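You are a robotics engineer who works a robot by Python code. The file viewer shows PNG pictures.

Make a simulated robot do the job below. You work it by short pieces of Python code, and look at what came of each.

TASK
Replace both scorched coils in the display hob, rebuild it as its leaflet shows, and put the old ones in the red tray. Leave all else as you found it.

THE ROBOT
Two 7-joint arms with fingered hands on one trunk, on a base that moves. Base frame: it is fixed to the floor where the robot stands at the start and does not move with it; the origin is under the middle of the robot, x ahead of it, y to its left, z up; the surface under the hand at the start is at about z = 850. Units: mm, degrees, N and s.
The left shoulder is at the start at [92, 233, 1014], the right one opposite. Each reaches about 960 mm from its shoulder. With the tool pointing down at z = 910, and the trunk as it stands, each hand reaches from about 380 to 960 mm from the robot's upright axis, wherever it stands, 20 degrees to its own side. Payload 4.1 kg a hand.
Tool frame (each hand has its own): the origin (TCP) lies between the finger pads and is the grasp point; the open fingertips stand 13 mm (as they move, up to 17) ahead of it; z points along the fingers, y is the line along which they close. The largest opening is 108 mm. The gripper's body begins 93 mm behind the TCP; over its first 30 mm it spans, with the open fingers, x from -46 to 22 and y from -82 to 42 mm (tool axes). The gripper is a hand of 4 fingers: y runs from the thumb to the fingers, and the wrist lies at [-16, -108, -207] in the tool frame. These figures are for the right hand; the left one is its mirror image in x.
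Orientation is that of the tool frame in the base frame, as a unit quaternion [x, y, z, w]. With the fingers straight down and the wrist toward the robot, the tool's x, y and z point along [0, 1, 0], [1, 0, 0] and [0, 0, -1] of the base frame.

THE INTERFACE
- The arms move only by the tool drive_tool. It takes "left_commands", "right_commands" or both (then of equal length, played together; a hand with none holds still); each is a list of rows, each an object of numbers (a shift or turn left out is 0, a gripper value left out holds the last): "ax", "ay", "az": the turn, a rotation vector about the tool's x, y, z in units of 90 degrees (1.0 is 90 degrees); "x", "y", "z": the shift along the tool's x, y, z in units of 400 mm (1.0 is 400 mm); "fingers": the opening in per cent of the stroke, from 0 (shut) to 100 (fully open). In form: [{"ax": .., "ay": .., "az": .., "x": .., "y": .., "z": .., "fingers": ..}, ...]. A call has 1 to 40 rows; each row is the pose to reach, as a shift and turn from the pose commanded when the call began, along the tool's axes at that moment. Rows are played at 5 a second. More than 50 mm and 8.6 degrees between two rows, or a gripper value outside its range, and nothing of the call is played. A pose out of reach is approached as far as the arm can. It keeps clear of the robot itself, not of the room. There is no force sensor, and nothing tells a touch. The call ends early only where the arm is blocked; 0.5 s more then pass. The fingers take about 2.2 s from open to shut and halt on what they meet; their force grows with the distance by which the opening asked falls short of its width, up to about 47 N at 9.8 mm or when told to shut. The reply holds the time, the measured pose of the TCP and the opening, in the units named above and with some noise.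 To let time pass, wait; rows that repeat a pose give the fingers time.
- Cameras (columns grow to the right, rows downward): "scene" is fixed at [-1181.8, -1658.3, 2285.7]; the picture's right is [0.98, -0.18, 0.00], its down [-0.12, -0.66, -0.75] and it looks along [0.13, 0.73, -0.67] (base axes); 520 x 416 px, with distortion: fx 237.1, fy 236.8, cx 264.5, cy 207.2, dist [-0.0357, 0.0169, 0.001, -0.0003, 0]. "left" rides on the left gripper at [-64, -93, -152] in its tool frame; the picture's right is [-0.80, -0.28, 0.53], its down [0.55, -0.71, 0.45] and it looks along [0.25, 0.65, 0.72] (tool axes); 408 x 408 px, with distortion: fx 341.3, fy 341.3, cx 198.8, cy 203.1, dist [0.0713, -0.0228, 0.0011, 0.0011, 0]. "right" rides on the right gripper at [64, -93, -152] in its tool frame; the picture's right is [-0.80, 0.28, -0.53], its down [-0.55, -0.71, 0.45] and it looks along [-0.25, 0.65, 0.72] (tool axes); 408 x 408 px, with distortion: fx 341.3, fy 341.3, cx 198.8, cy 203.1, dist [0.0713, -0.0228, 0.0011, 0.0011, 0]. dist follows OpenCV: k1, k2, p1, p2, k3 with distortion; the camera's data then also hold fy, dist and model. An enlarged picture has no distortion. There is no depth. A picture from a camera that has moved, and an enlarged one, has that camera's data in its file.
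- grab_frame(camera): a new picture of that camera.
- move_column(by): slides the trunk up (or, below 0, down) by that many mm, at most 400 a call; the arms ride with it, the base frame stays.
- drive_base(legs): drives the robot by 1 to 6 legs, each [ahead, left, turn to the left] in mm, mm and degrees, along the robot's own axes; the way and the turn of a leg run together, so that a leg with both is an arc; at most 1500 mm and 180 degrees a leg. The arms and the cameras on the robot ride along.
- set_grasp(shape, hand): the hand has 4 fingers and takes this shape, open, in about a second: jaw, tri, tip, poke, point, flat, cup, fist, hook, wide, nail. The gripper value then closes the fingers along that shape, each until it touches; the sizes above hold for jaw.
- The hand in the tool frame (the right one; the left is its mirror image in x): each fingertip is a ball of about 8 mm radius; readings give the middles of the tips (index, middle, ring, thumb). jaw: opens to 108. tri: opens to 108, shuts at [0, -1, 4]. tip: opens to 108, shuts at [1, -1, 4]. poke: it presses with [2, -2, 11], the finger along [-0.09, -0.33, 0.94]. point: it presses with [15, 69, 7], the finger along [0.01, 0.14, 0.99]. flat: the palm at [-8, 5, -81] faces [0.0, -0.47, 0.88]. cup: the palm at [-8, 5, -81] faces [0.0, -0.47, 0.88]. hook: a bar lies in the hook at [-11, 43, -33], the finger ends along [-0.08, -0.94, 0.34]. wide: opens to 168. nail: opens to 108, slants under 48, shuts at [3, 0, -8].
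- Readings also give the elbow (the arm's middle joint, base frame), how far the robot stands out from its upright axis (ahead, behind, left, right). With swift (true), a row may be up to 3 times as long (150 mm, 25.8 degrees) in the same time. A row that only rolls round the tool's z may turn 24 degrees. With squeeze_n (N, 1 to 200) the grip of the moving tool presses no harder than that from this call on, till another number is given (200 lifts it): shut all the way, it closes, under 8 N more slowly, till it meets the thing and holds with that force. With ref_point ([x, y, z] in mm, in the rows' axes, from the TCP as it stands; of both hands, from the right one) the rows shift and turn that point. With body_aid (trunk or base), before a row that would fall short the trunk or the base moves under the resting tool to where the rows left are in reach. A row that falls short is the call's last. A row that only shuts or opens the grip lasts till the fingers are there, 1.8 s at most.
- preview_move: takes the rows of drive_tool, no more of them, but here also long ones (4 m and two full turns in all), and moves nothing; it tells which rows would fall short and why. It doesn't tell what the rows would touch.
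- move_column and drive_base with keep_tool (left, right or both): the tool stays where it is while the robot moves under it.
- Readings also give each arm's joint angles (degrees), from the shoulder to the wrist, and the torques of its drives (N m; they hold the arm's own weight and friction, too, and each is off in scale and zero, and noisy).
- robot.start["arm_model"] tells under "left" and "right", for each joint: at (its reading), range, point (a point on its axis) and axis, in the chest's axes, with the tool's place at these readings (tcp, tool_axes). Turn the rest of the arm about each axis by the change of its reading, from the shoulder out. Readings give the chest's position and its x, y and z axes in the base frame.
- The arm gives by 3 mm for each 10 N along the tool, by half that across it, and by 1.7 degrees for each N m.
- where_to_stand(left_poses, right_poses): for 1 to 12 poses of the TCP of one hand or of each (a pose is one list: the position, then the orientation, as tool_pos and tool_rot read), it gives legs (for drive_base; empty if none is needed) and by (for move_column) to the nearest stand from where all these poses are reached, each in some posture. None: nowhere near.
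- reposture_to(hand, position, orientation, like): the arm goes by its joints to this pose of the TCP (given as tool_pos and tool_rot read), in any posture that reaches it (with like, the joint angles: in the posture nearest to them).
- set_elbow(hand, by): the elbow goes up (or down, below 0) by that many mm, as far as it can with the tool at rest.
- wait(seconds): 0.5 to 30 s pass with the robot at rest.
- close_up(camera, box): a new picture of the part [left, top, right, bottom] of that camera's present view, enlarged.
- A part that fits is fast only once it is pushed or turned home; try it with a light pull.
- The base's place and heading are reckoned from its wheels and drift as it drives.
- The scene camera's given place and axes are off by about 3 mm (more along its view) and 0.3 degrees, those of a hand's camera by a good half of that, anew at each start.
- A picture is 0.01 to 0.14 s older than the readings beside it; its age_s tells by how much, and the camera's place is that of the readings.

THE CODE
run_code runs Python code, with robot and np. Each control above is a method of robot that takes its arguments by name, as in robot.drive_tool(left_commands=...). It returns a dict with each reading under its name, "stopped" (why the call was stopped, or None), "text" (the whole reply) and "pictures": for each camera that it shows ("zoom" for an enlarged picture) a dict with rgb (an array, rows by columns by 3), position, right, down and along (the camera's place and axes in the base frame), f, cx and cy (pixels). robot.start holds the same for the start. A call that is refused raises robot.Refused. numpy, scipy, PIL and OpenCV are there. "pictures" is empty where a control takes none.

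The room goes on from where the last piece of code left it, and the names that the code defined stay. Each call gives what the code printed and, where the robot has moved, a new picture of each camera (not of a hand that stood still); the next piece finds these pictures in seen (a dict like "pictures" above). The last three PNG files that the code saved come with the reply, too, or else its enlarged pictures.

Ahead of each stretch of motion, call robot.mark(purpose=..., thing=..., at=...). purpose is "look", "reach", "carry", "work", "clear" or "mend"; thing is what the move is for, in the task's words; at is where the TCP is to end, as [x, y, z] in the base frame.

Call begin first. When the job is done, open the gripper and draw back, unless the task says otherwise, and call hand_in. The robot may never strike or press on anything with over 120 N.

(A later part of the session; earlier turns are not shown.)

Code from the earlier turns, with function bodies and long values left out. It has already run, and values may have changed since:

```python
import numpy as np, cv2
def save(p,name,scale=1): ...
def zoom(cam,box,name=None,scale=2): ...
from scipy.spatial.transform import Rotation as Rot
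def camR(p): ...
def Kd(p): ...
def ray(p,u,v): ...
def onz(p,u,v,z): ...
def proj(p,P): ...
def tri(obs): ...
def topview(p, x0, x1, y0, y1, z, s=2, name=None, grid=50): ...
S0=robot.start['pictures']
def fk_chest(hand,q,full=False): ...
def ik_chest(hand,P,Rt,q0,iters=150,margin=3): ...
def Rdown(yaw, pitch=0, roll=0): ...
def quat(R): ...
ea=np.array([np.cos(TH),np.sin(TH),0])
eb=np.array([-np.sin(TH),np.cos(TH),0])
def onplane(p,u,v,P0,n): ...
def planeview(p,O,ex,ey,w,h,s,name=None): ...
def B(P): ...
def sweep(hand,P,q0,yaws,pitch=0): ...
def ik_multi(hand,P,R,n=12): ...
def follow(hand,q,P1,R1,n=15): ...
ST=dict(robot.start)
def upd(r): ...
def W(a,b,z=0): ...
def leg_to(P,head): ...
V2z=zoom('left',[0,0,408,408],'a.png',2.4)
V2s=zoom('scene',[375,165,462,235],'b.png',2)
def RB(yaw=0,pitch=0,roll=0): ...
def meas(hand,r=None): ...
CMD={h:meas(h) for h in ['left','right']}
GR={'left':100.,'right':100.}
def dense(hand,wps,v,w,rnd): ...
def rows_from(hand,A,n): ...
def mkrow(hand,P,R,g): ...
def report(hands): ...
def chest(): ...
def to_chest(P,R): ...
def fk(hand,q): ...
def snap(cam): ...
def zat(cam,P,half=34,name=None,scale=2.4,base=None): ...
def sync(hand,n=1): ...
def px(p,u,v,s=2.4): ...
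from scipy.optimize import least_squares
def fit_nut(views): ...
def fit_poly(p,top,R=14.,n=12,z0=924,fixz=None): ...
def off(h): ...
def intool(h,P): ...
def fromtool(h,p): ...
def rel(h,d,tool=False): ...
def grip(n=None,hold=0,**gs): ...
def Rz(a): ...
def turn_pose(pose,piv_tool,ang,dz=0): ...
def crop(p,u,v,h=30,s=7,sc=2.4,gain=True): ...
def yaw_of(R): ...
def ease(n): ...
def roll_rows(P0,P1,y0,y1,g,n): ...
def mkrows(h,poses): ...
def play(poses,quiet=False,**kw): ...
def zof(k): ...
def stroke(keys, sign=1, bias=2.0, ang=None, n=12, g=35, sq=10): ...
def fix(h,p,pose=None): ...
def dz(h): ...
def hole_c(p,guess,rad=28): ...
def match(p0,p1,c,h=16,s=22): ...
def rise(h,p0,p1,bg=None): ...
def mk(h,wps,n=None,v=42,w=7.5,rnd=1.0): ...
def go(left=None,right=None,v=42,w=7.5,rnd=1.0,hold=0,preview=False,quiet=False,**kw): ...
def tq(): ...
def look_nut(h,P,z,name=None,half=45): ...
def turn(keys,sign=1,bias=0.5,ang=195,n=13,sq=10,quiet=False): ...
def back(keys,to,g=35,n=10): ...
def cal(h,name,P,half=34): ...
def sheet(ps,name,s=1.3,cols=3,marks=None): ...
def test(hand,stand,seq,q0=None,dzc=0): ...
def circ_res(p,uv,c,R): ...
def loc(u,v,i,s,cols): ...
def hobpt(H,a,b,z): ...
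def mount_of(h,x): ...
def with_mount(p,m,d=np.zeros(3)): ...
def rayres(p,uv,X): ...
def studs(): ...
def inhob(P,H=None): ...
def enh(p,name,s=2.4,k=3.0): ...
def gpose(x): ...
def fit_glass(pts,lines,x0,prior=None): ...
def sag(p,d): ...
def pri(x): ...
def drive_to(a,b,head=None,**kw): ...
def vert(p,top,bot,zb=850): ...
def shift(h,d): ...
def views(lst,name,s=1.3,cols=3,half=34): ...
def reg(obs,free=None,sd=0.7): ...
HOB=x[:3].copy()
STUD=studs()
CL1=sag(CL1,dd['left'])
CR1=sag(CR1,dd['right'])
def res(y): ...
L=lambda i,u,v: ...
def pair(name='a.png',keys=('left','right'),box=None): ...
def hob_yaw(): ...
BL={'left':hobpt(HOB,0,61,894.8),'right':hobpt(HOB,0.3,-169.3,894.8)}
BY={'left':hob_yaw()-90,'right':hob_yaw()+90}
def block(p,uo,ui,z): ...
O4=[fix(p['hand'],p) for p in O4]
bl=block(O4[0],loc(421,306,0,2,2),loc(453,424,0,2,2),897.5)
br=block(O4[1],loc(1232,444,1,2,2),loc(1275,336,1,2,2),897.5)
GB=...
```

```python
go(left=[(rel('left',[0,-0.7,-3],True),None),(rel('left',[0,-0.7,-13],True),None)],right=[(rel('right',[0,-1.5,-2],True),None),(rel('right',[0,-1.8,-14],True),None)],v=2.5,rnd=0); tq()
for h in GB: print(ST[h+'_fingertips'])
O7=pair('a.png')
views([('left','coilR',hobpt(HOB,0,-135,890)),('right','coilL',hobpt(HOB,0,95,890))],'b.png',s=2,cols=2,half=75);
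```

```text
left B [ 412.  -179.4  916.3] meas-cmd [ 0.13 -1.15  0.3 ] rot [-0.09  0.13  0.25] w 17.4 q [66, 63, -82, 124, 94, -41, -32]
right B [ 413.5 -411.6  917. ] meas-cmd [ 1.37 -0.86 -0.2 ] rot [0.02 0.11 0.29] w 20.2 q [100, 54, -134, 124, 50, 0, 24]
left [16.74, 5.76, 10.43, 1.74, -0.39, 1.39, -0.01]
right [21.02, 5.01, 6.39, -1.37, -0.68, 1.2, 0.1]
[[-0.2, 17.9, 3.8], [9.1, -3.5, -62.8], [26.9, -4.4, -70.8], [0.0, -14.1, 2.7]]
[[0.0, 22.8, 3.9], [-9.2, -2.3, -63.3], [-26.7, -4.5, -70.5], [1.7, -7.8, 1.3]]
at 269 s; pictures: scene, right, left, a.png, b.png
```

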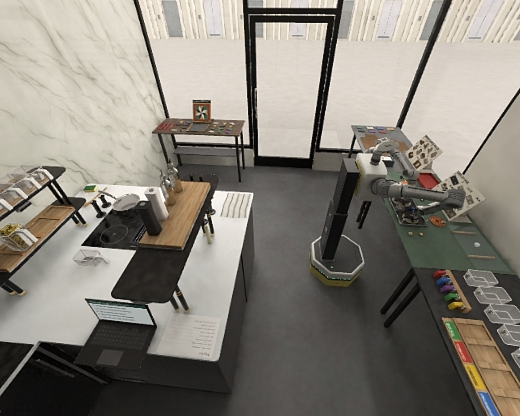

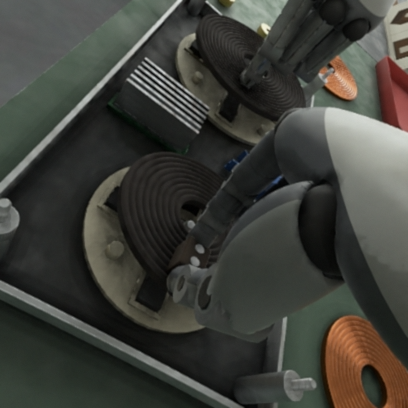

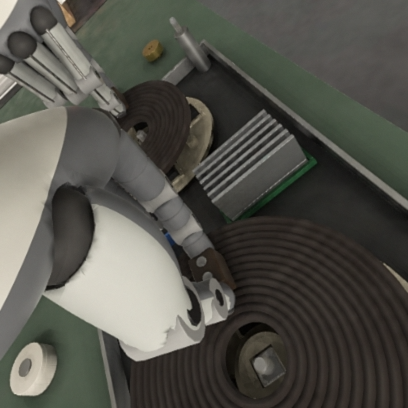

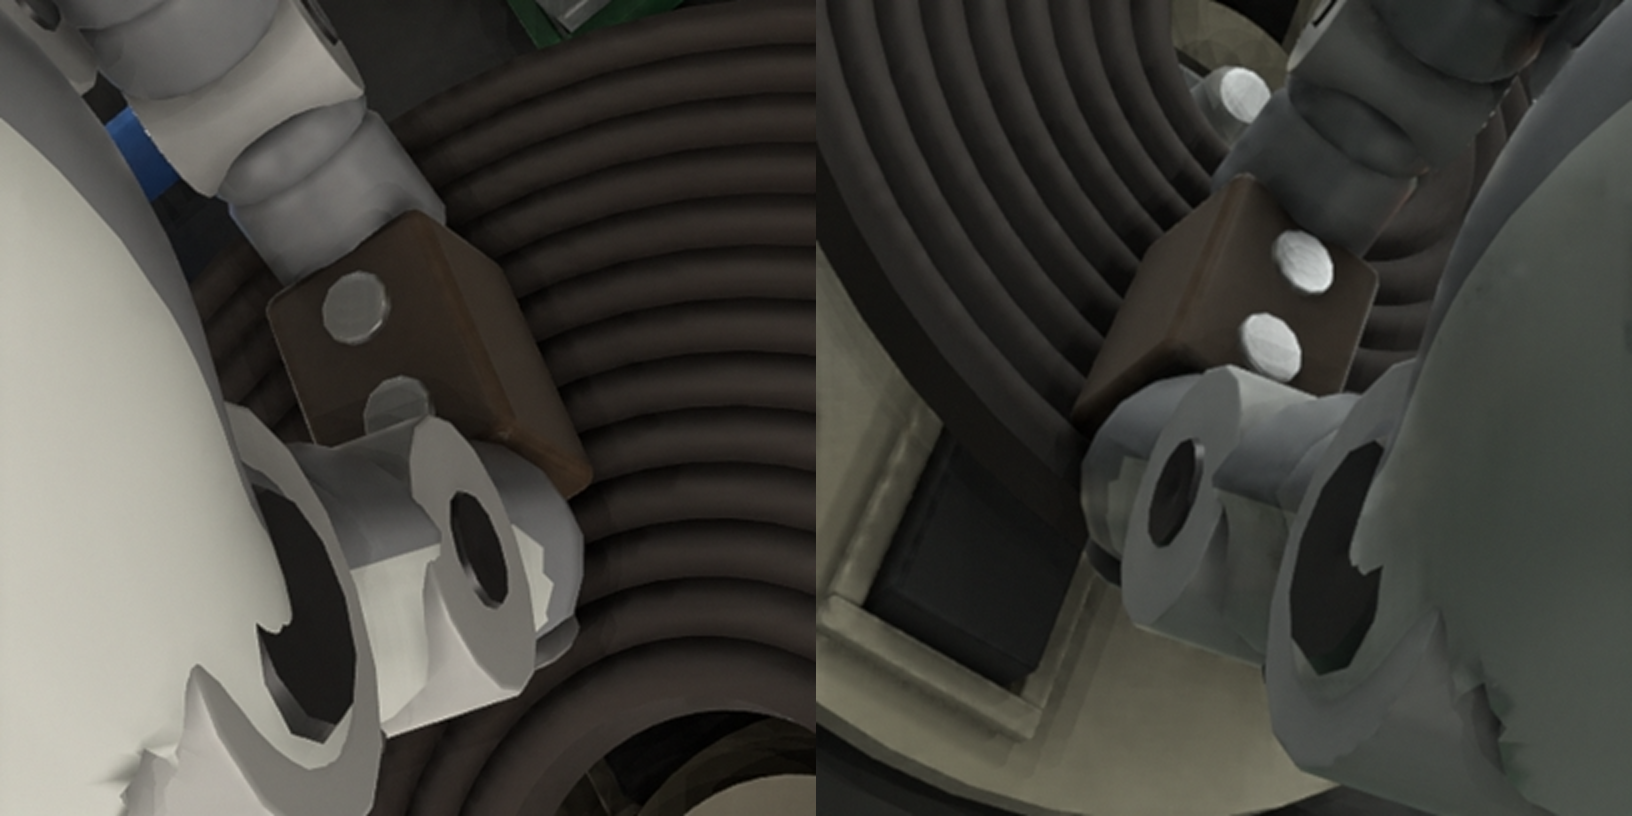

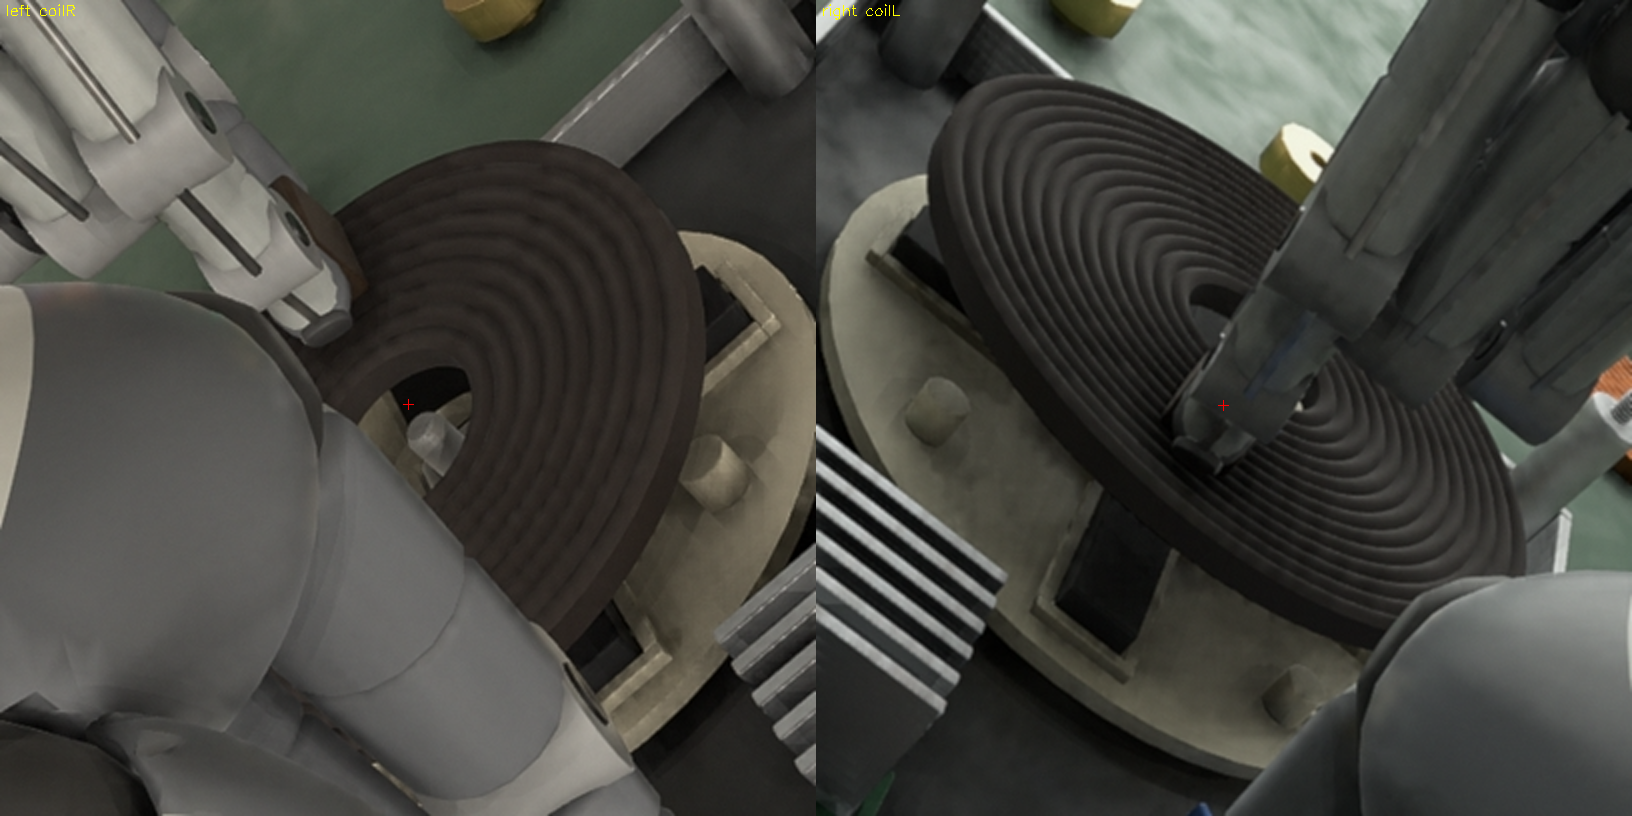

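```python
go(**{h:[(rel(h,[0,0,12]),None,None,6),(np.r_[CMD[h][0][:2],975],None)] for h in GB},v=16,squeeze_n=28); tq()
for h in GB: print(ST[h+'_fingertips'])
O8=pair('a.png')
pl0=S0['left']
print('near right corner',vert(pl0,(392*2.4,243*2.4),(392*2.4,252*2.4)))
for z in (875,880,885): print(z,'FR',B(onz(pl0,333,105,z)),'NR',B(onz(pl0,396,245,z)),'near edge',B(onz(pl0,193,301,z)),'| scene NL',B(onz(V2s,462/2,98/2,z)),'FL',B(onz(V2s,683/2,99/2,z)))
print(B(onz(pl0,200,308,850)),B(onz(pl0,388,254,850)),B(onz(V2s,456/2,122/2,850)))
print('NL by two',tri([(V2s,462/2,98/2),px(V2z,139,945)]))
```

```text
left B [ 412.9 -179.2  973.9] meas-cmd [ 1.13 -1.15 -1.1 ] rot [-0.2   0.16  0.25] w 13.1 q [71, 67, -78, 127, 101, -45, -31]
right B [ 413.2 -410.4  976.6] meas-cmd [1.37 0.44 1.6 ] rot [0.02 0.11 0.29] w 16.7 q [113, 54, -143, 127, 52, 6, 27]
left [16.17, 6.0, 10.12, 1.78, -0.42, 1.39, 0.08]
right [19.53, 3.8, 5.42, -2.0, -0.62, 1.09, 0.06]
[[-1.6, 14.2, 3.8], [9.1, -3.5, -62.8], [26.9, -4.4, -70.8], [0.9, -17.8, 2.6]]
[[0.5, 18.1, 3.4], [-9.2, -2.3, -63.3], [-26.7, -4.5, -70.5], [0.5, -14.1, 1.9]]
near right corner (array([718.2,  68.8, 850. ]), array([718.1,  66.1, 871.6]))
875 FR [903.  63. 875.] NR [713.6  63.8 875. ] near edge [714.6 280.2 875. ] | scene NL [724.1 352.4 875. ] FL [927.1 365.4 875. ]
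880 FR [898.2  63.1 880. ] NR [711.6  64.  880. ] near edge [712.6 277.1 880. ] | scene NL [718.9 344.4 880. ] FL [921.2 357.4 880. ]
885 FR [893.3  63.3 885. ] NR [709.7  64.1 885. ] near edge [710.6 274.  885. ] | scene NL [713.8 336.4 885. ] FL [915.4 349.3 885. ]
[713.7 286.3 850. ] [717.   72.5 850. ] [728.3 350.5 850. ]
NL by two (array([773.37, 151.89, 886.72]), [3.07, 3.07])
at 272 s; pictures: scene, right, left, a.png
```

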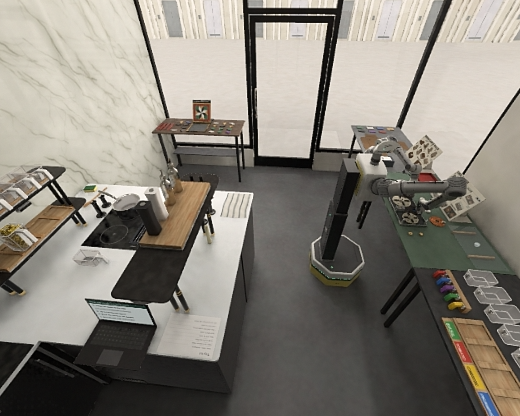

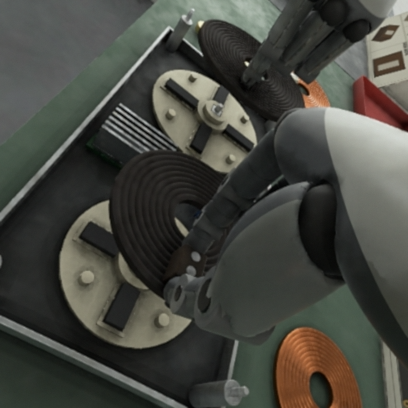

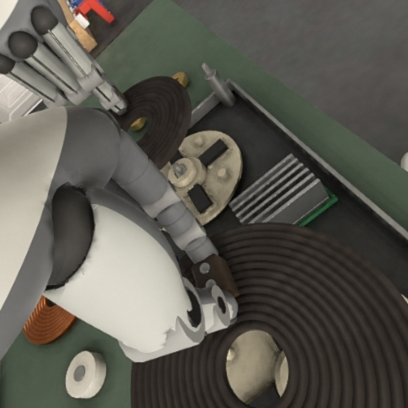

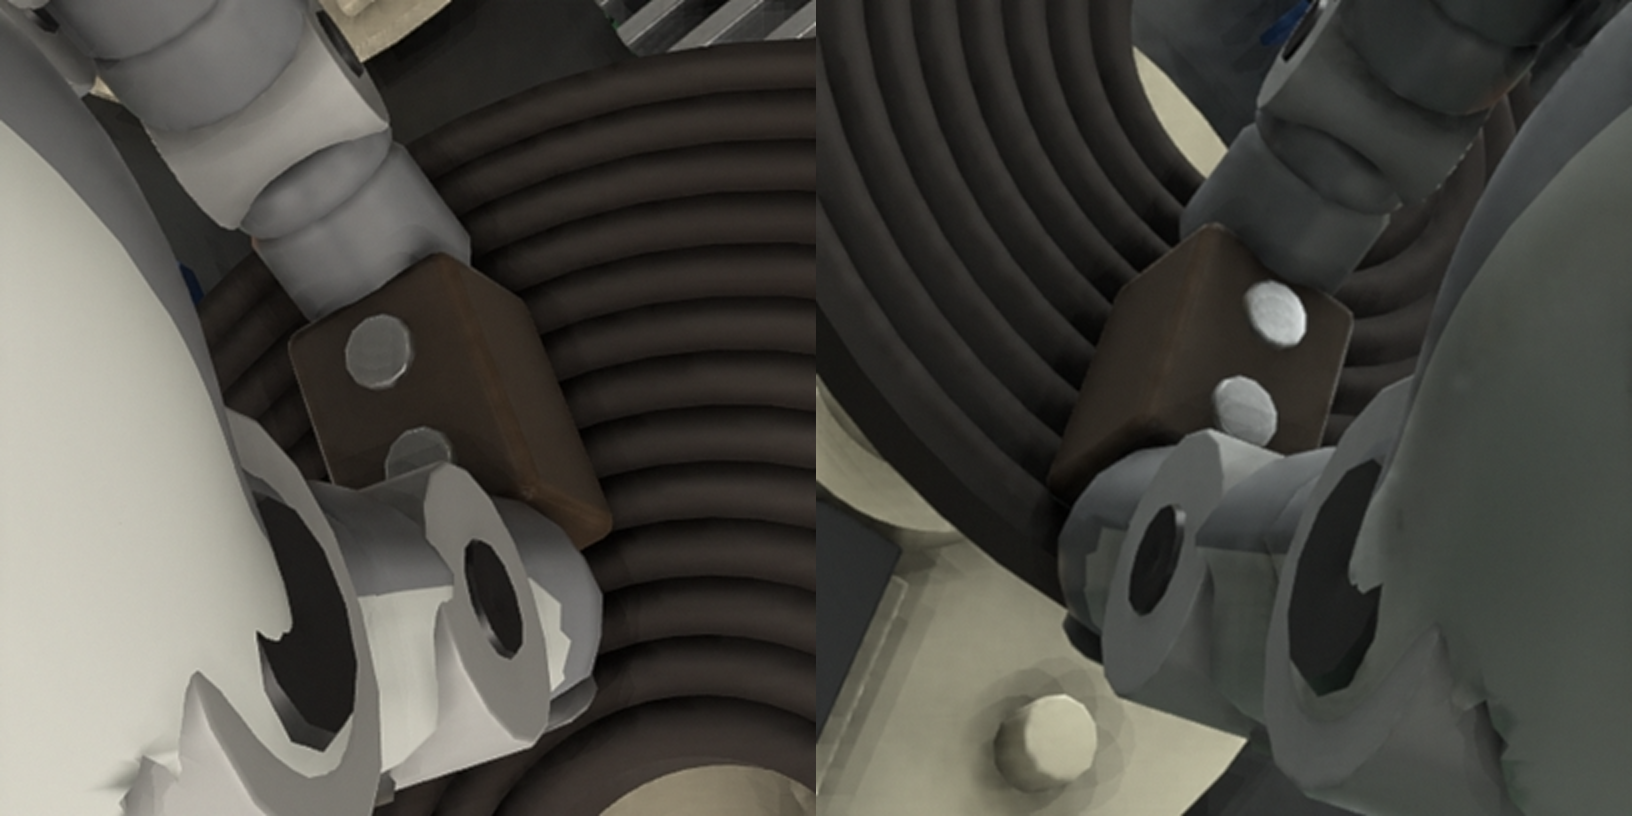

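```python
robot.mark(purpose='carry',thing='scorched coils to the red tray',at=W(841,233,870).tolist())
drive_to(-12,150)
for h in GB: print(ST[h+'_fingertips'])
def resync(): 
    for h in CMD: CMD[h]=(meas(h)[0],CMD[h][1])
resync()
T0={h:fix(h,zoom(h,[0,0,408,408],n,2.4)) for h,n in (('left','a.png'),('right','b.png'))}
Ts=zoom('scene',[395,160,465,216],'c.png',2)
```

```text
leg [ 63.6 452.6   0. ] now [-11.6 150.2   0. ] -14.2
left B [481.5 277.8 974.7] meas-cmd [ 4.34 -0.78 -0.3 ] rot [-0.22  0.04  0.21] w 13.1 q [71, 67, -78, 127, 101, -45, -31]
right B [481.1  45.9 975.8] meas-cmd [2.2  0.71 0.8 ] rot [-0.1   0.13  0.12] w 16.7 q [113, 53, -143, 127, 52, 6, 27]
[[-1.6, 14.2, 3.8], [9.1, -3.5, -62.8], [26.9, -4.4, -70.8], [0.9, -17.8, 2.6]]
[[1.3, 17.0, 4.4], [-9.2, -2.3, -63.3], [-26.7, -4.5, -70.5], [-0.3, -14.6, 3.1]]
at 275 s; pictures: scene, right, left, a.png, b.png, c.png
```

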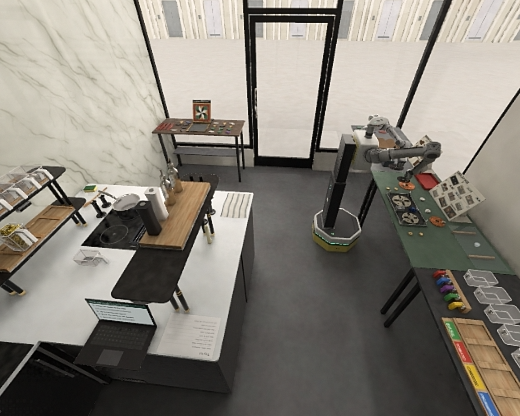

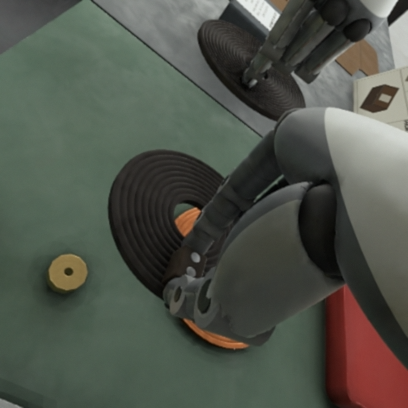

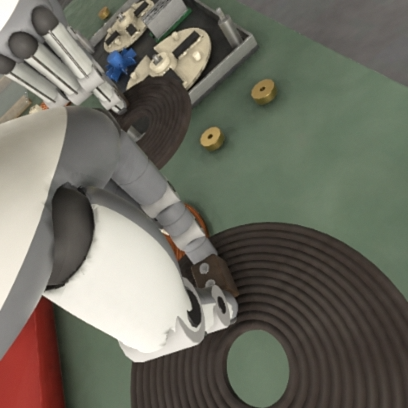

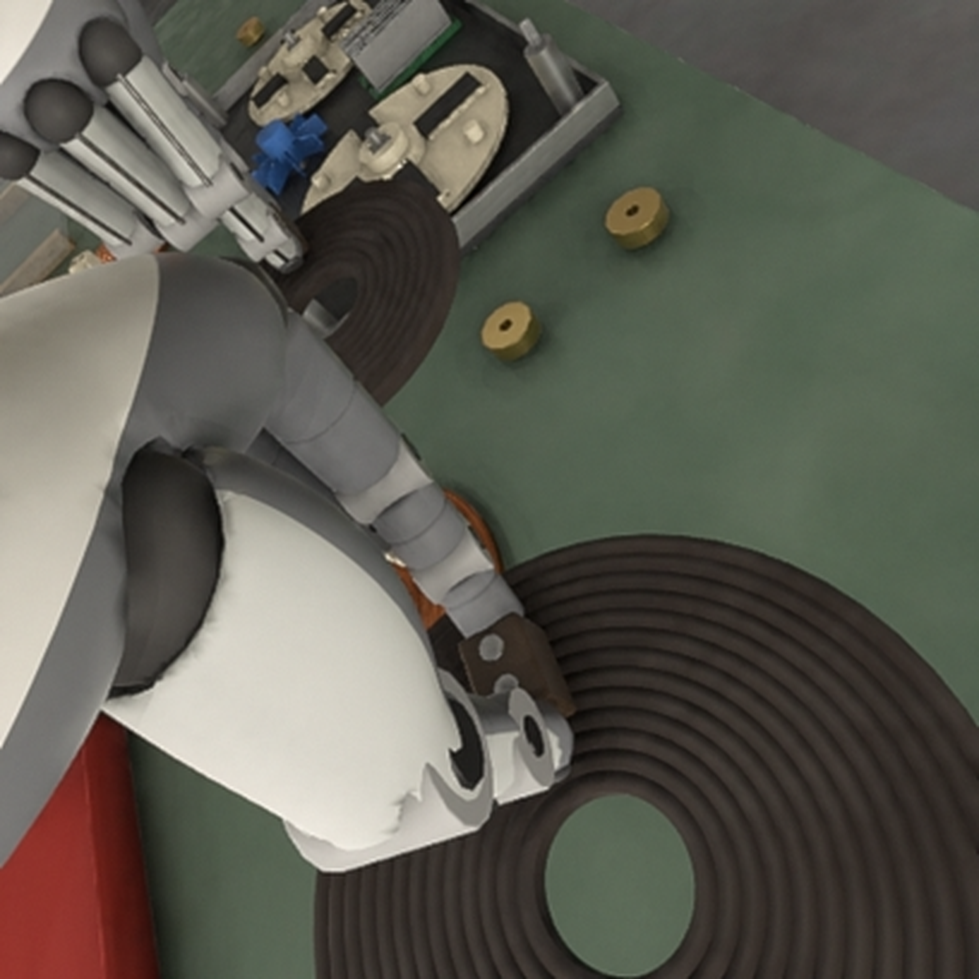

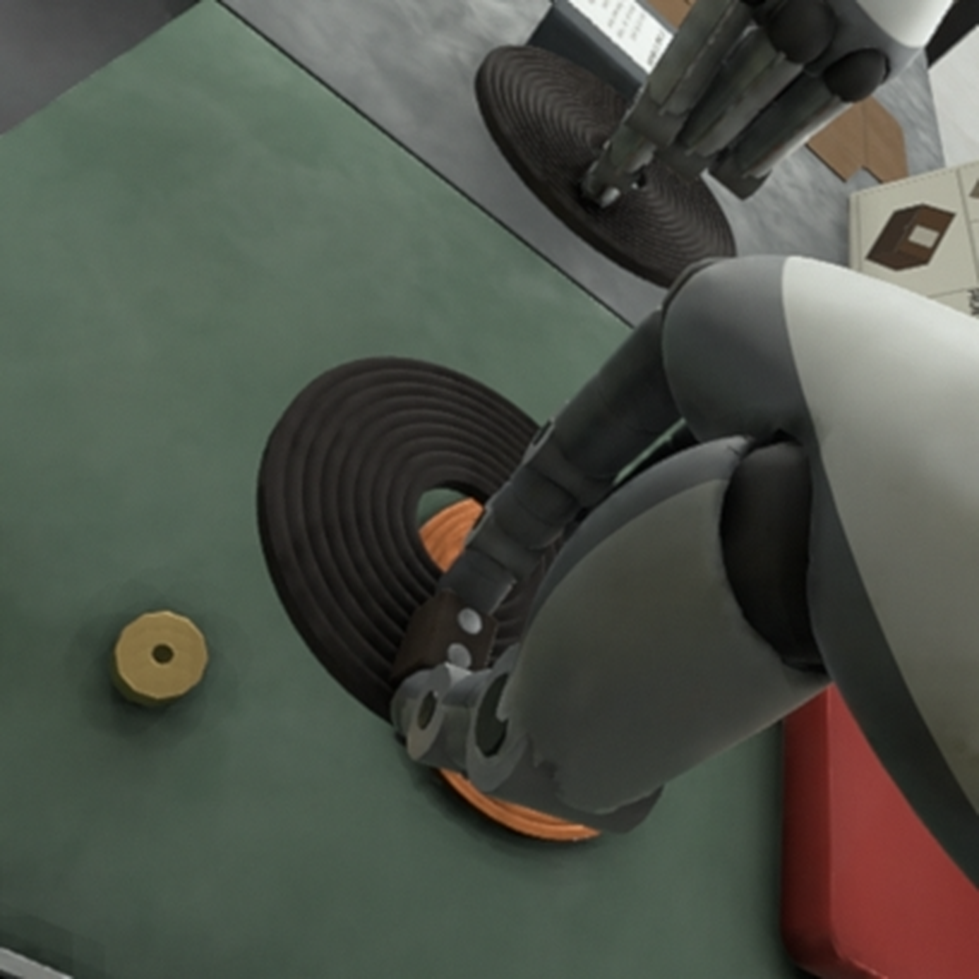

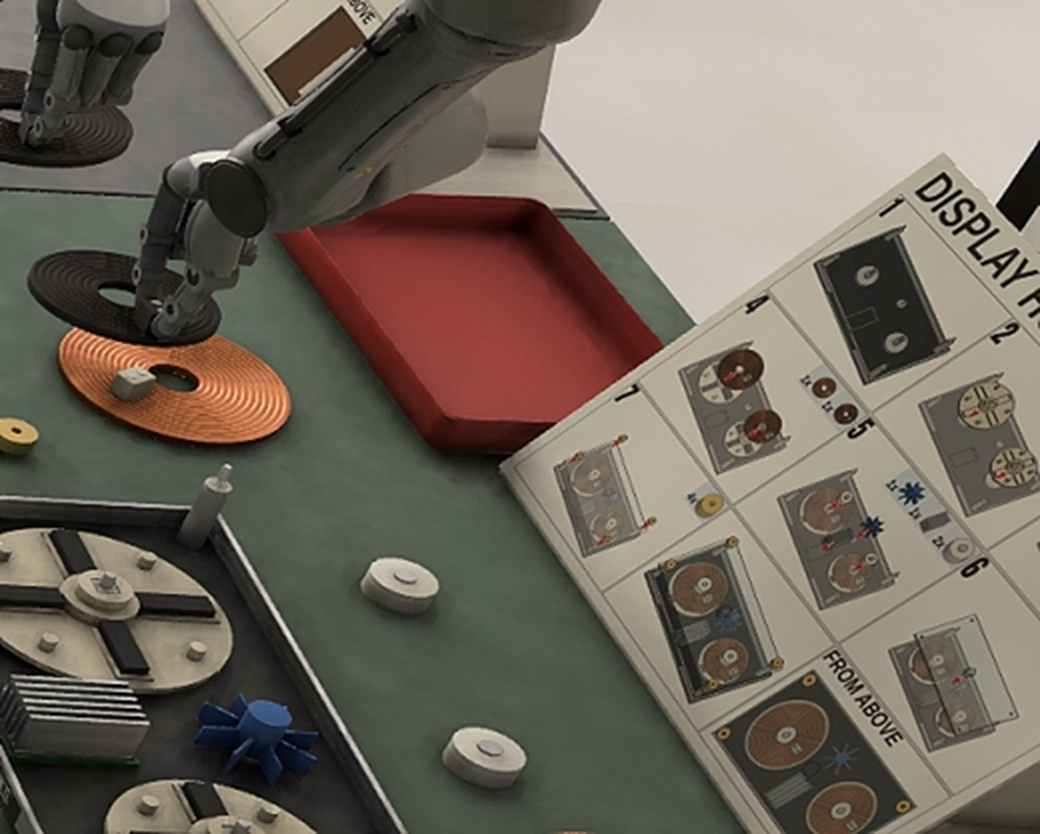

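```python
c=hobpt(HOB,0,105,882.0)
print('large R',[round(float(np.hypot(*(onz(*px(CL1,*u),882)-c)[:2])),1) for u in [(500,87),(620,103),(300,125),(100,285)]])
c=hobpt(HOB,0.3,-125.3,882.0)
print('small R',[round(float(np.hypot(*(onz(*px(CR1,*u),882)-c)[:2])),1) for u in [(470,155),(600,182),(750,300),(820,420)]])
print('scene check: stud',B(onz(Ts,226/2,467/2,919.3)),B(STUD['FL']),'capL',B(onz(Ts,404/2,576/2,866)),'nut',B(onz(Ts,16/2,431/2,863.3)))
for z in (880,885): print(z,'rim FL',B(onz(Ts,539/2,199/2,z)),'rim NR',B(onz(Ts,447/2,418/2,z)),'far rim',B(onz(Ts,660/2,343/2,z)),'left rim',B(onz(Ts,420/2,195/2,z)),'near rim',B(onz(Ts,380/2,330/2,z)))
print('foot NR',B(onz(Ts,437/2,446/2,850)),'floor FL',B(onz(Ts,528/2,232/2,853)))
print('right cam: foot',B(onz(*px(T0['right'],783,750),850)),B(onz(*px(T0['right'],790,955),850)),'rim',[B(onz(*px(T0['right'],832,800),z)) for z in (880,885)],'left cam foot',B(onz(*px(T0['left'],150,900),850)),'rim',[B(onz(*px(T0['left'],100,900),z)) for z in (880,885)])
print('nut FL now',B(onz(*px(T0['right'],162,653),863.3)),B(onz(*px(T0['left'],505,324),863.3)))
```

```text
large R [73.2, 73.8, 73.2, 72.2]
small R [58.0, 58.3, 57.2, 56.9]
scene check: stud [516.4 -47.6 919.3] [511.4 -50.6 919.3] capL [635.9 -86.2 866. ] nut [439.2  59.4 863.3]
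880 rim FL [910.5 355.7 880. ] rim NR [724.3  72.6 880. ] far rim [911.8 173.5 880. ] left rim [824.7 354.8 880. ] near rim [722.2 175.5 880. ]
885 rim FL [904.6 347.6 885. ] rim NR [719.1  65.6 885. ] far rim [906.  166.2 885. ] left rim [819.1 346.8 885. ] near rim [717.  168.1 885. ]
foot NR [734.5  81.1 850. ] floor FL [913.6 352.5 853. ]
right cam: foot [717.3 170.8 850. ] [726.3  78.7 850. ] rim [array([716.5, 138.6, 880. ]), array([710.4, 134.8, 885. ])] left cam foot [719.8 178.  850. ] rim [array([715.5, 183.4, 880. ]), array([709.7, 187.4, 885. ])]
nut FL now [432.8  58.7 863.3] [434.9  58.3 863.3]
at 275 s; pictures: none, as the robot has not moved
```

```python
TL_=W(803,267,0); Rl=RB(-25); PTL=TL_-Rl@[0,-45.5,0]
wl=[(np.r_[PTL[:2],965]+W(-60,0),RB(-35)),(np.r_[PTL[:2],925],Rl),(np.r_[PTL[:2],910],None,None,12)]
assert go(left=wl,v=36,preview=True)
go(left=wl,v=36,rnd=1.5); tq(); print(ST['left_fingertips'])
T1=fix('left',zoom('left',[0,0,408,408],'a.png',2.4))
Ts1=zoom('scene',[400,160,460,208],'b.png',2)
```

```text
14 rows; every row is in reach
left B [842.9 248.  910.4] meas-cmd [-1.08  0.78  0.4 ] rot [-0.15  0.06  0.11] w 13.1 q [74, 30, -82, 59, 69, -39, 28]
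left [23.2, 6.67, 8.49, 0.68, -0.92, 1.46, 0.2]
right [19.48, 4.4, 5.8, -1.82, -0.51, 1.16, 0.09]
[[-1.6, 14.2, 3.8], [9.1, -3.5, -62.8], [26.9, -4.4, -70.8], [0.2, -17.2, 3.0]]
at 279 s; pictures: scene, left, a.png, b.png
```

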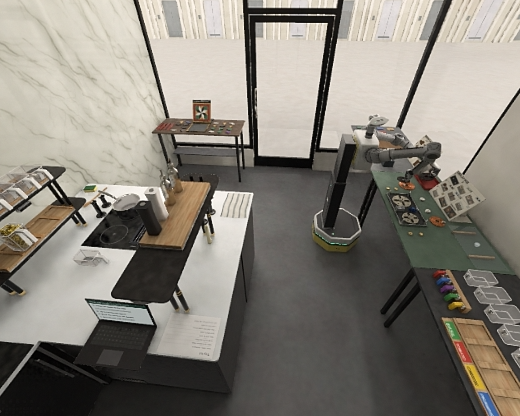

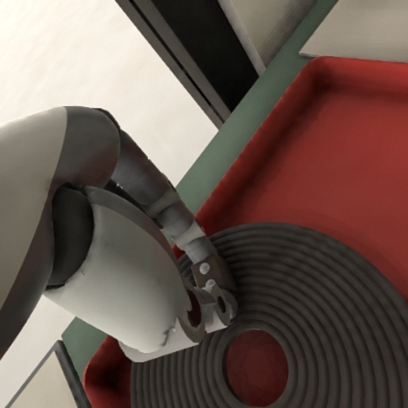

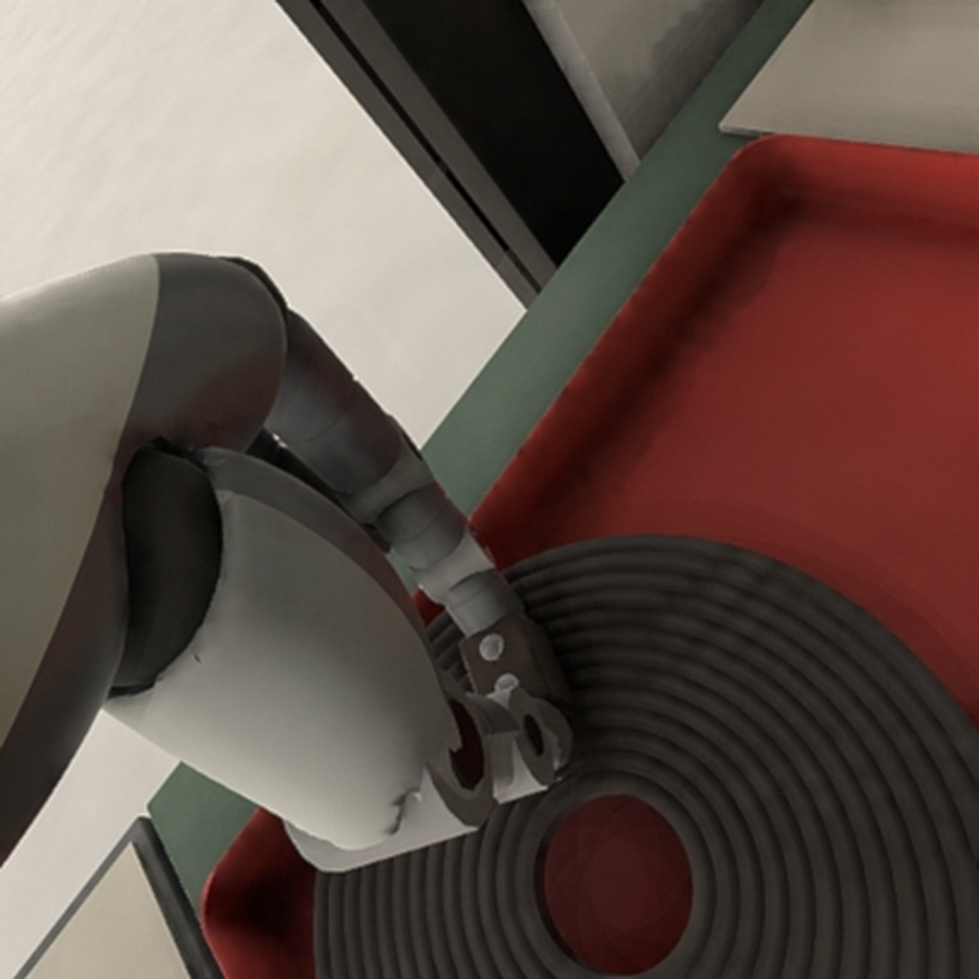

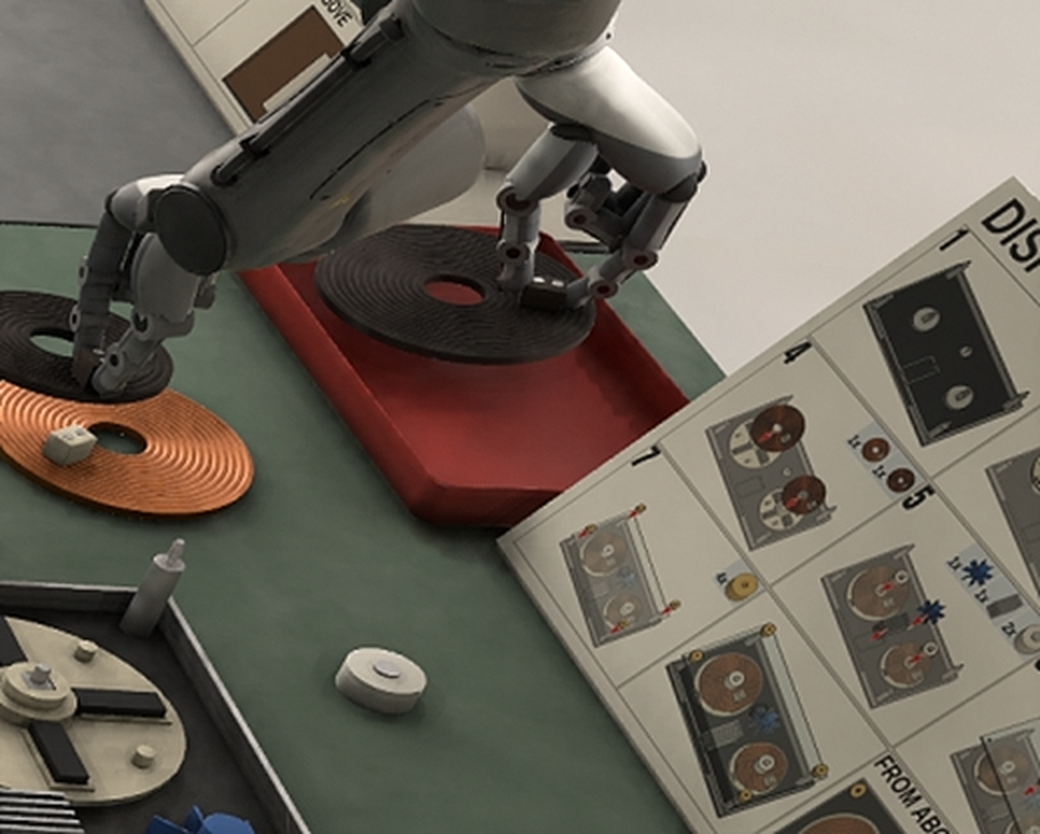

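```python
for z in (880,884):
    print(z,'far',[B(onz(*px(T1,*u),z))[:2] for u in [(700,195),(500,492),(255,812)]],'right',[B(onz(*px(T1,*u),z))[:2] for u in [(800,136),(970,155)]],'left',[B(onz(*px(T1,*u),z))[:2] for u in [(204,930),(222,975)]])
def fit_ring(p,sets,x0,tilt=True):
    # sets: (radius, dz, points in 2.4x pixels); x: centre, z of the top face, two tilts
    def res(x):
        Rr=Rot.from_rotvec(np.radians(x[3]*ea+x[4]*eb)).as_matrix(); n=Rr[:,2]; out=[]
        for R_,dz_,pts_ in sets:
            c=x[:3]+n*dz_
            for u in pts_: out.append(np.linalg.norm(onplane(*px(p,*u),c,n)-c)-R_)
        return np.r_[out,x[3:]*(0.02 if tilt else 50)]
    s=least_squares(res,np.r_[x0,0,0]); return s.x,s.fun.round(1)
x,e=fit_ring(T1,[(73,-1.5,[(640,535),(540,555),(800,575),(900,640),(975,725),(315,930),(320,875)]),(16,-1.5,[(693,880),(665,812),(615,794),(670,955)])],np.r_[TL_[:2],897]); print(B(x[:3]),x[3:],e)
```

```text
880 far [array([908.5, 104.3]), array([901.3, 213.7]), array([903.2, 328.7])] right [array([890.5,  78.7]), array([841.7,  78. ])] left [array([892.1, 359. ]), array([877.8, 360. ])]
884 far [array([904.7, 107.1]), array([897.7, 214. ]), array([899.5, 326.5])] right [array([887. ,  82.1]), array([839.3,  81.4])] left [array([888.6, 356.1]), array([874.6, 357.1])]
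[804.8 266.8 890.4] [ 0.01 -7.54] [ 0.2  0.2 -0.7 -0.   0.3  0.4 -0.5 -0.5  0.5  0.   0.3  0.  -0.2]
at 279 s; pictures: none, as the robot has not moved
```

```python
P=np.r_[(CMD['left'][0]+W(1,6))[:2],0]
go(left=[(P+[0,0,892],None,None,8),(P+[0,0,875],None,None,4)],rnd=0.6); tq(); print(ST['left_fingertips'])
T2=fix('left',zoom('left',[0,0,408,408],'a.png',2.4))
Ts1=zoom('scene',[400,160,460,208],'b.png',2)
```

```text
left B [843.1 255.6 875.9] meas-cmd [-1.43  2.51  0.9 ] rot [0.17 0.46 0.11] w 13.4 q [73, 27, -83, 54, 72, -36, 25]
left [23.41, 5.45, 7.49, 0.55, -0.66, 1.21, 0.03]
right [18.83, 3.86, 5.39, -2.16, -0.57, 1.09, 0.15]
[[-1.4, 14.6, 3.9], [9.1, -3.5, -62.8], [26.9, -4.4, -70.8], [-0.9, -16.6, 3.0]]
at 282 s; pictures: scene, left, a.png, b.png
```

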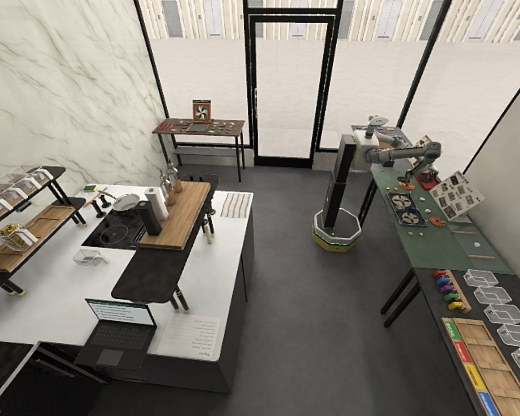

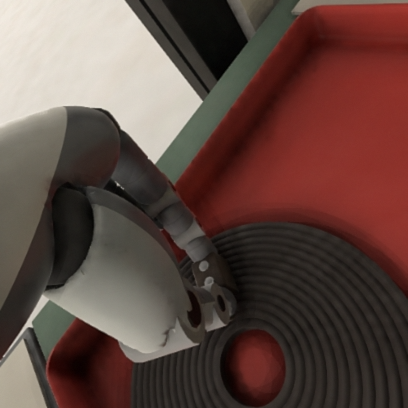

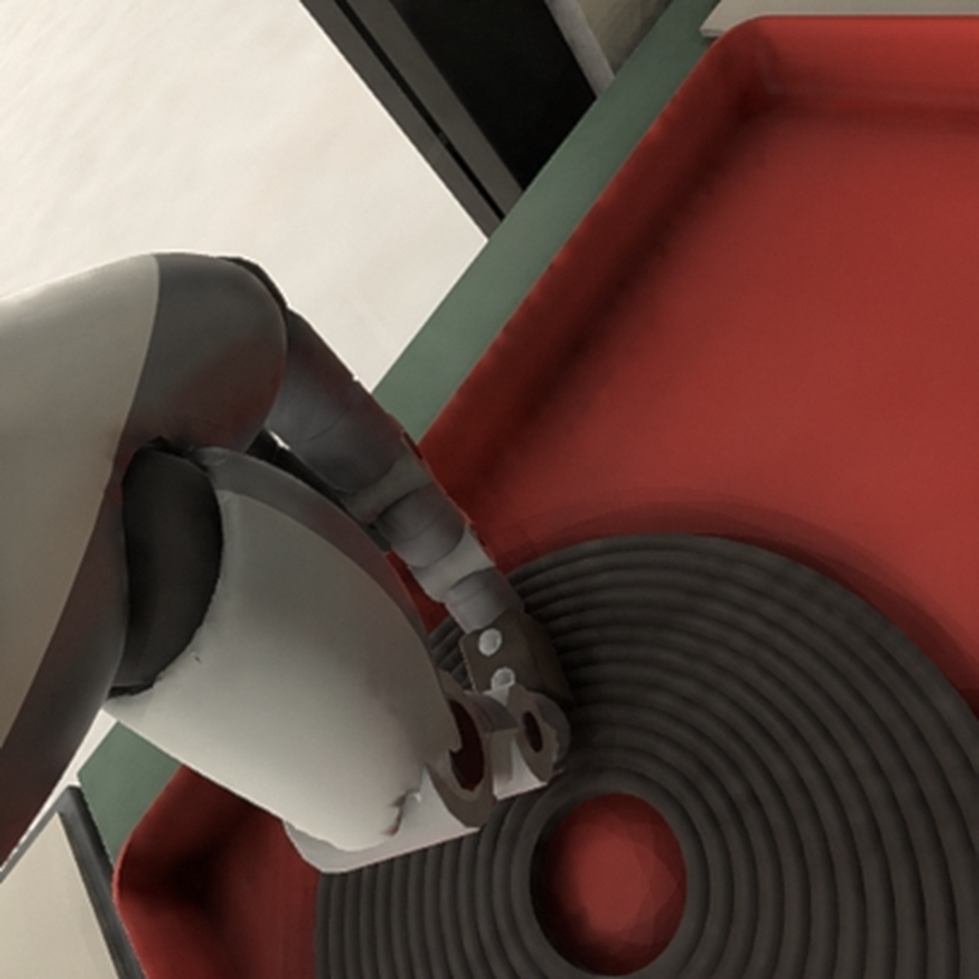

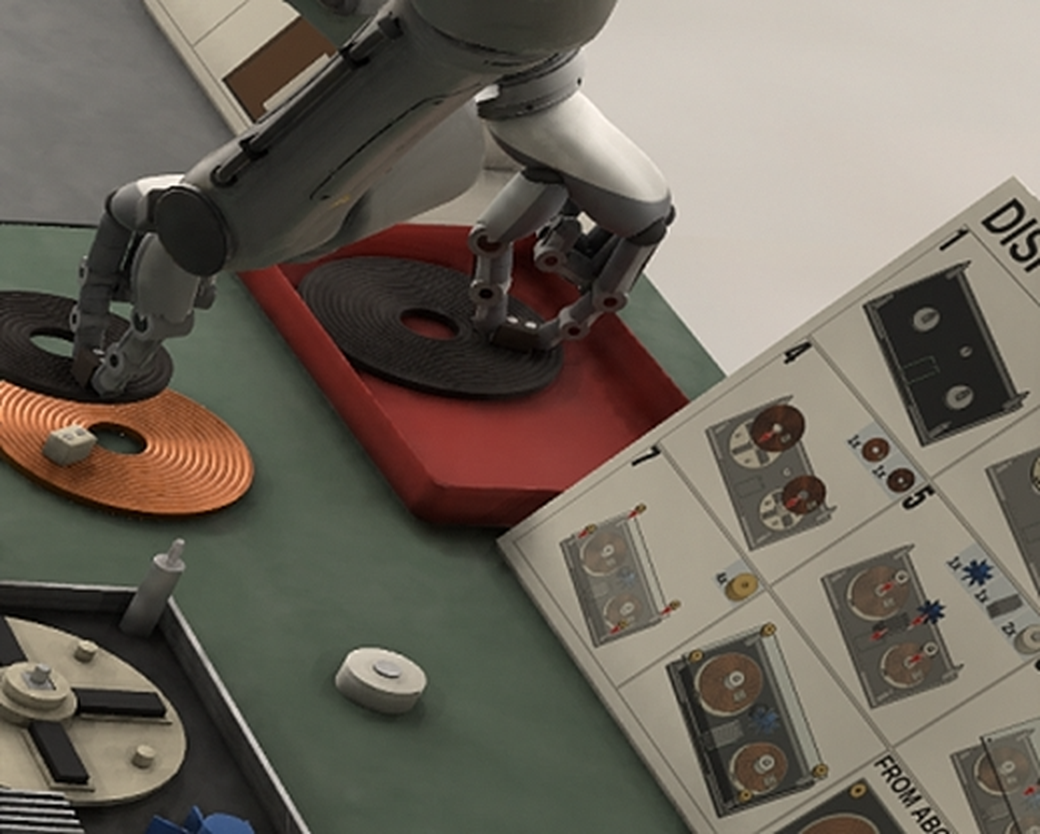

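```python
x,e=fit_ring(T2,[(73,-1.5,[(660,533),(560,547),(800,565),(900,628),(975,712),(316,930),(321,878)]),(16,-1.5,[(687,880),(660,812),(610,792),(662,955)])],np.r_[TL_[:2],861]); print(B(x[:3]),x[3:],e)
xs,e=fit_ring(T0['right'],[(57.7,-1.5,[(390,357),(470,377),(535,425),(320,375)]),(57.7,-6.5,[(258,500),(275,590),(330,670),(385,715)])],np.r_[(CMD['right'][0]+CMD['right'][1]@[0,45,0])[:2],960]); print('small',CMD['right'][1].T@(xs[:3]-CMD['right'][0]),xs[3:],e)
go(left=[(rel('left',[0,0,-2.0]),None)],v=2,rnd=0); tq()
robot.mark(purpose='clear',thing='large scorched coil',at=W(560,330,1000).tolist())
play({'left':[(rel('left',[0,0,1.0]),CMD['left'][1],32)]*3})
T3=fix('left',zoom('left',[0,0,408,408],'a.png',2.4))
TS_=W(835,143,0); Rr_=RB(25); PTS=TS_-Rr_@[0,45.5,0]
wl=[(rel('left',[0,0,30]),None,None,15),(W(720,320,980),RB(-50)),(W(590,330,1000),RB(-60))]
wr=[(rel('right',W(40,0,0)),RB(80),None,8),(np.r_[PTS[:2],965]+W(-70,0),RB(35)),(np.r_[PTS[:2],930],Rr_),(np.r_[PTS[:2],915],None,None,12)]
go(left=wl,right=wr,v=36,preview=True)
```

```text
[804.9 272.5 860.9] [-0.45 -2.17] [-0.3  0.3 -0.3  0.1  0.2  0.2 -0.3 -0.3  0.3 -0.   0.1 -0.  -0. ]
small [ 2.02 49.07 22.73] [-2.04  2.28] [-0.2  0.1 -0.   0.2 -0.3  0.3 -0.2  0.1 -0.   0. ]
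left B [843.4 255.3 875.6] meas-cmd [-1.23  2.21  2.6 ] rot [0.11 0.3  0.11] w 13.5 q [73, 27, -83, 53, 72, -36, 24]
left [21.69, 3.06, 6.32, 0.78, -0.49, 1.07, 0.03]
right [19.16, 3.52, 5.43, -2.34, -0.54, 1.14, 0.12]
left B [843.  255.3 874.5] meas-cmd [-1.63  2.31  0.5 ] rot [0.11 0.3  0.11] w 40.1 q [72, 27, -83, 53, 72, -36, 25]
17 rows; every row is in reach
at 284 s; pictures: scene, left, a.png
```

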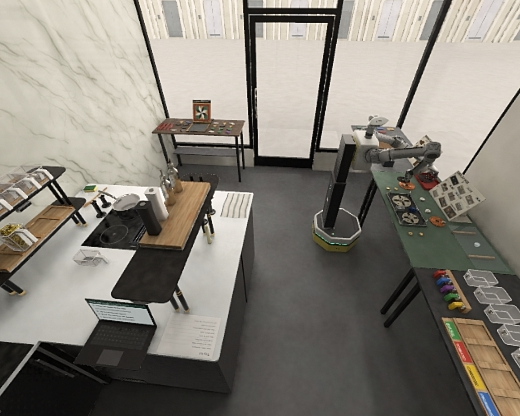

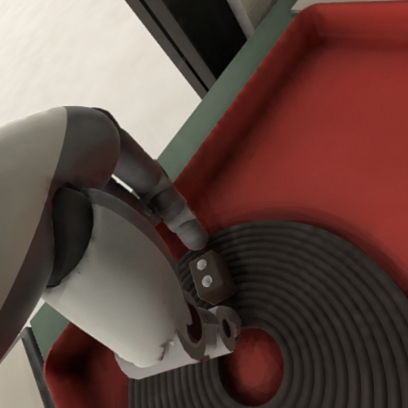

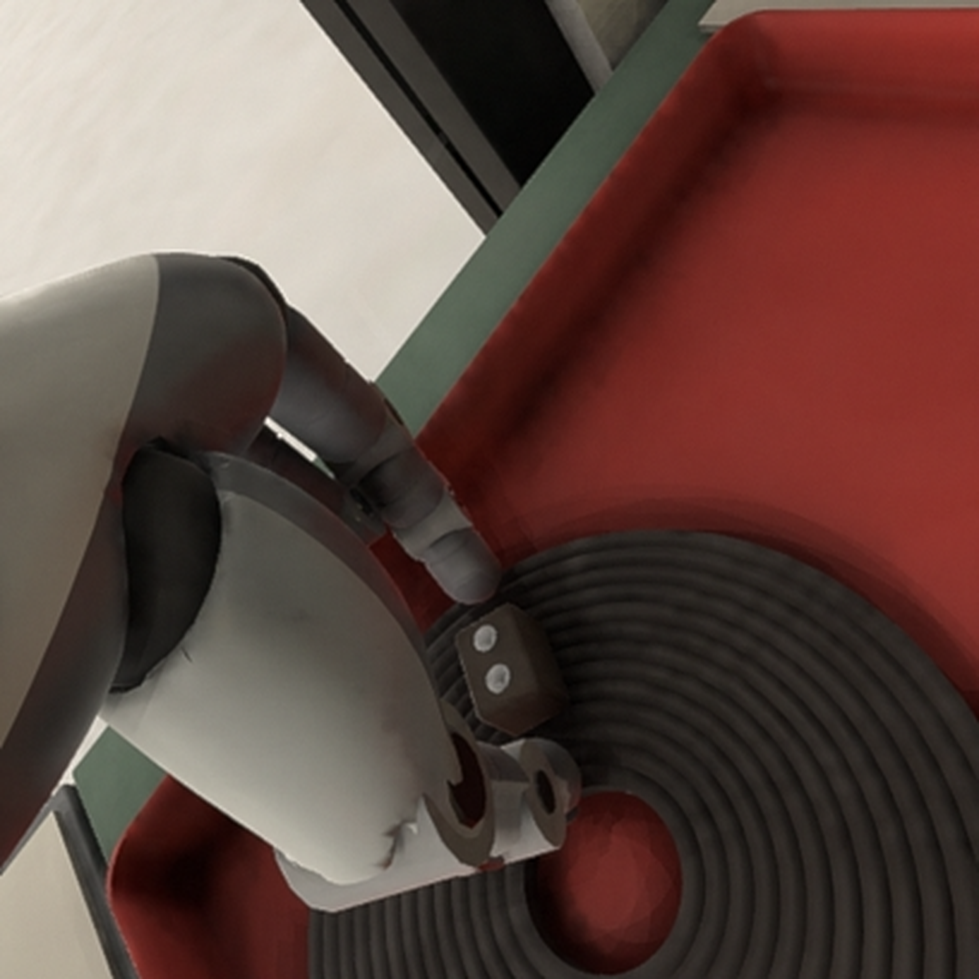

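```python
robot.mark(purpose='carry',thing='small scorched coil to the red tray',at=np.r_[PTS[:2],875].tolist())
go(left=wl,right=wr,v=36,rnd=1.2); tq(); print(ST['right_fingertips'])
T4=fix('right',zoom('right',[0,0,408,408],'a.png',2.4))
T4l=fix('left',zoom('left',[0,0,408,408],'b.png',2.4))
```

```text
left B [ 588.1  331.7 1000.4] meas-cmd [-1.43  2.15  0.4 ] rot [-0.34 -0.05  0.21] w 37.0 q [72, 71, -80, 121, 80, -39, 8]
right B [793.5 123.9 914.6] meas-cmd [-0.18 -0.09 -0.4 ] rot [0.16 0.01 0.25] w 16.5 q [89, 30, -111, 73, 65, -28, 62]
left [15.56, 4.86, 8.53, 0.68, -0.67, 1.01, 0.05]
right [28.28, 8.58, 8.52, -4.93, -1.33, 0.59, 0.15]
[[0.9, 16.1, 4.9], [-9.2, -2.3, -63.3], [-26.7, -4.5, -70.5], [0.0, -15.3, 2.7]]
at 288 s; pictures: scene, right, left, a.png, b.png
```

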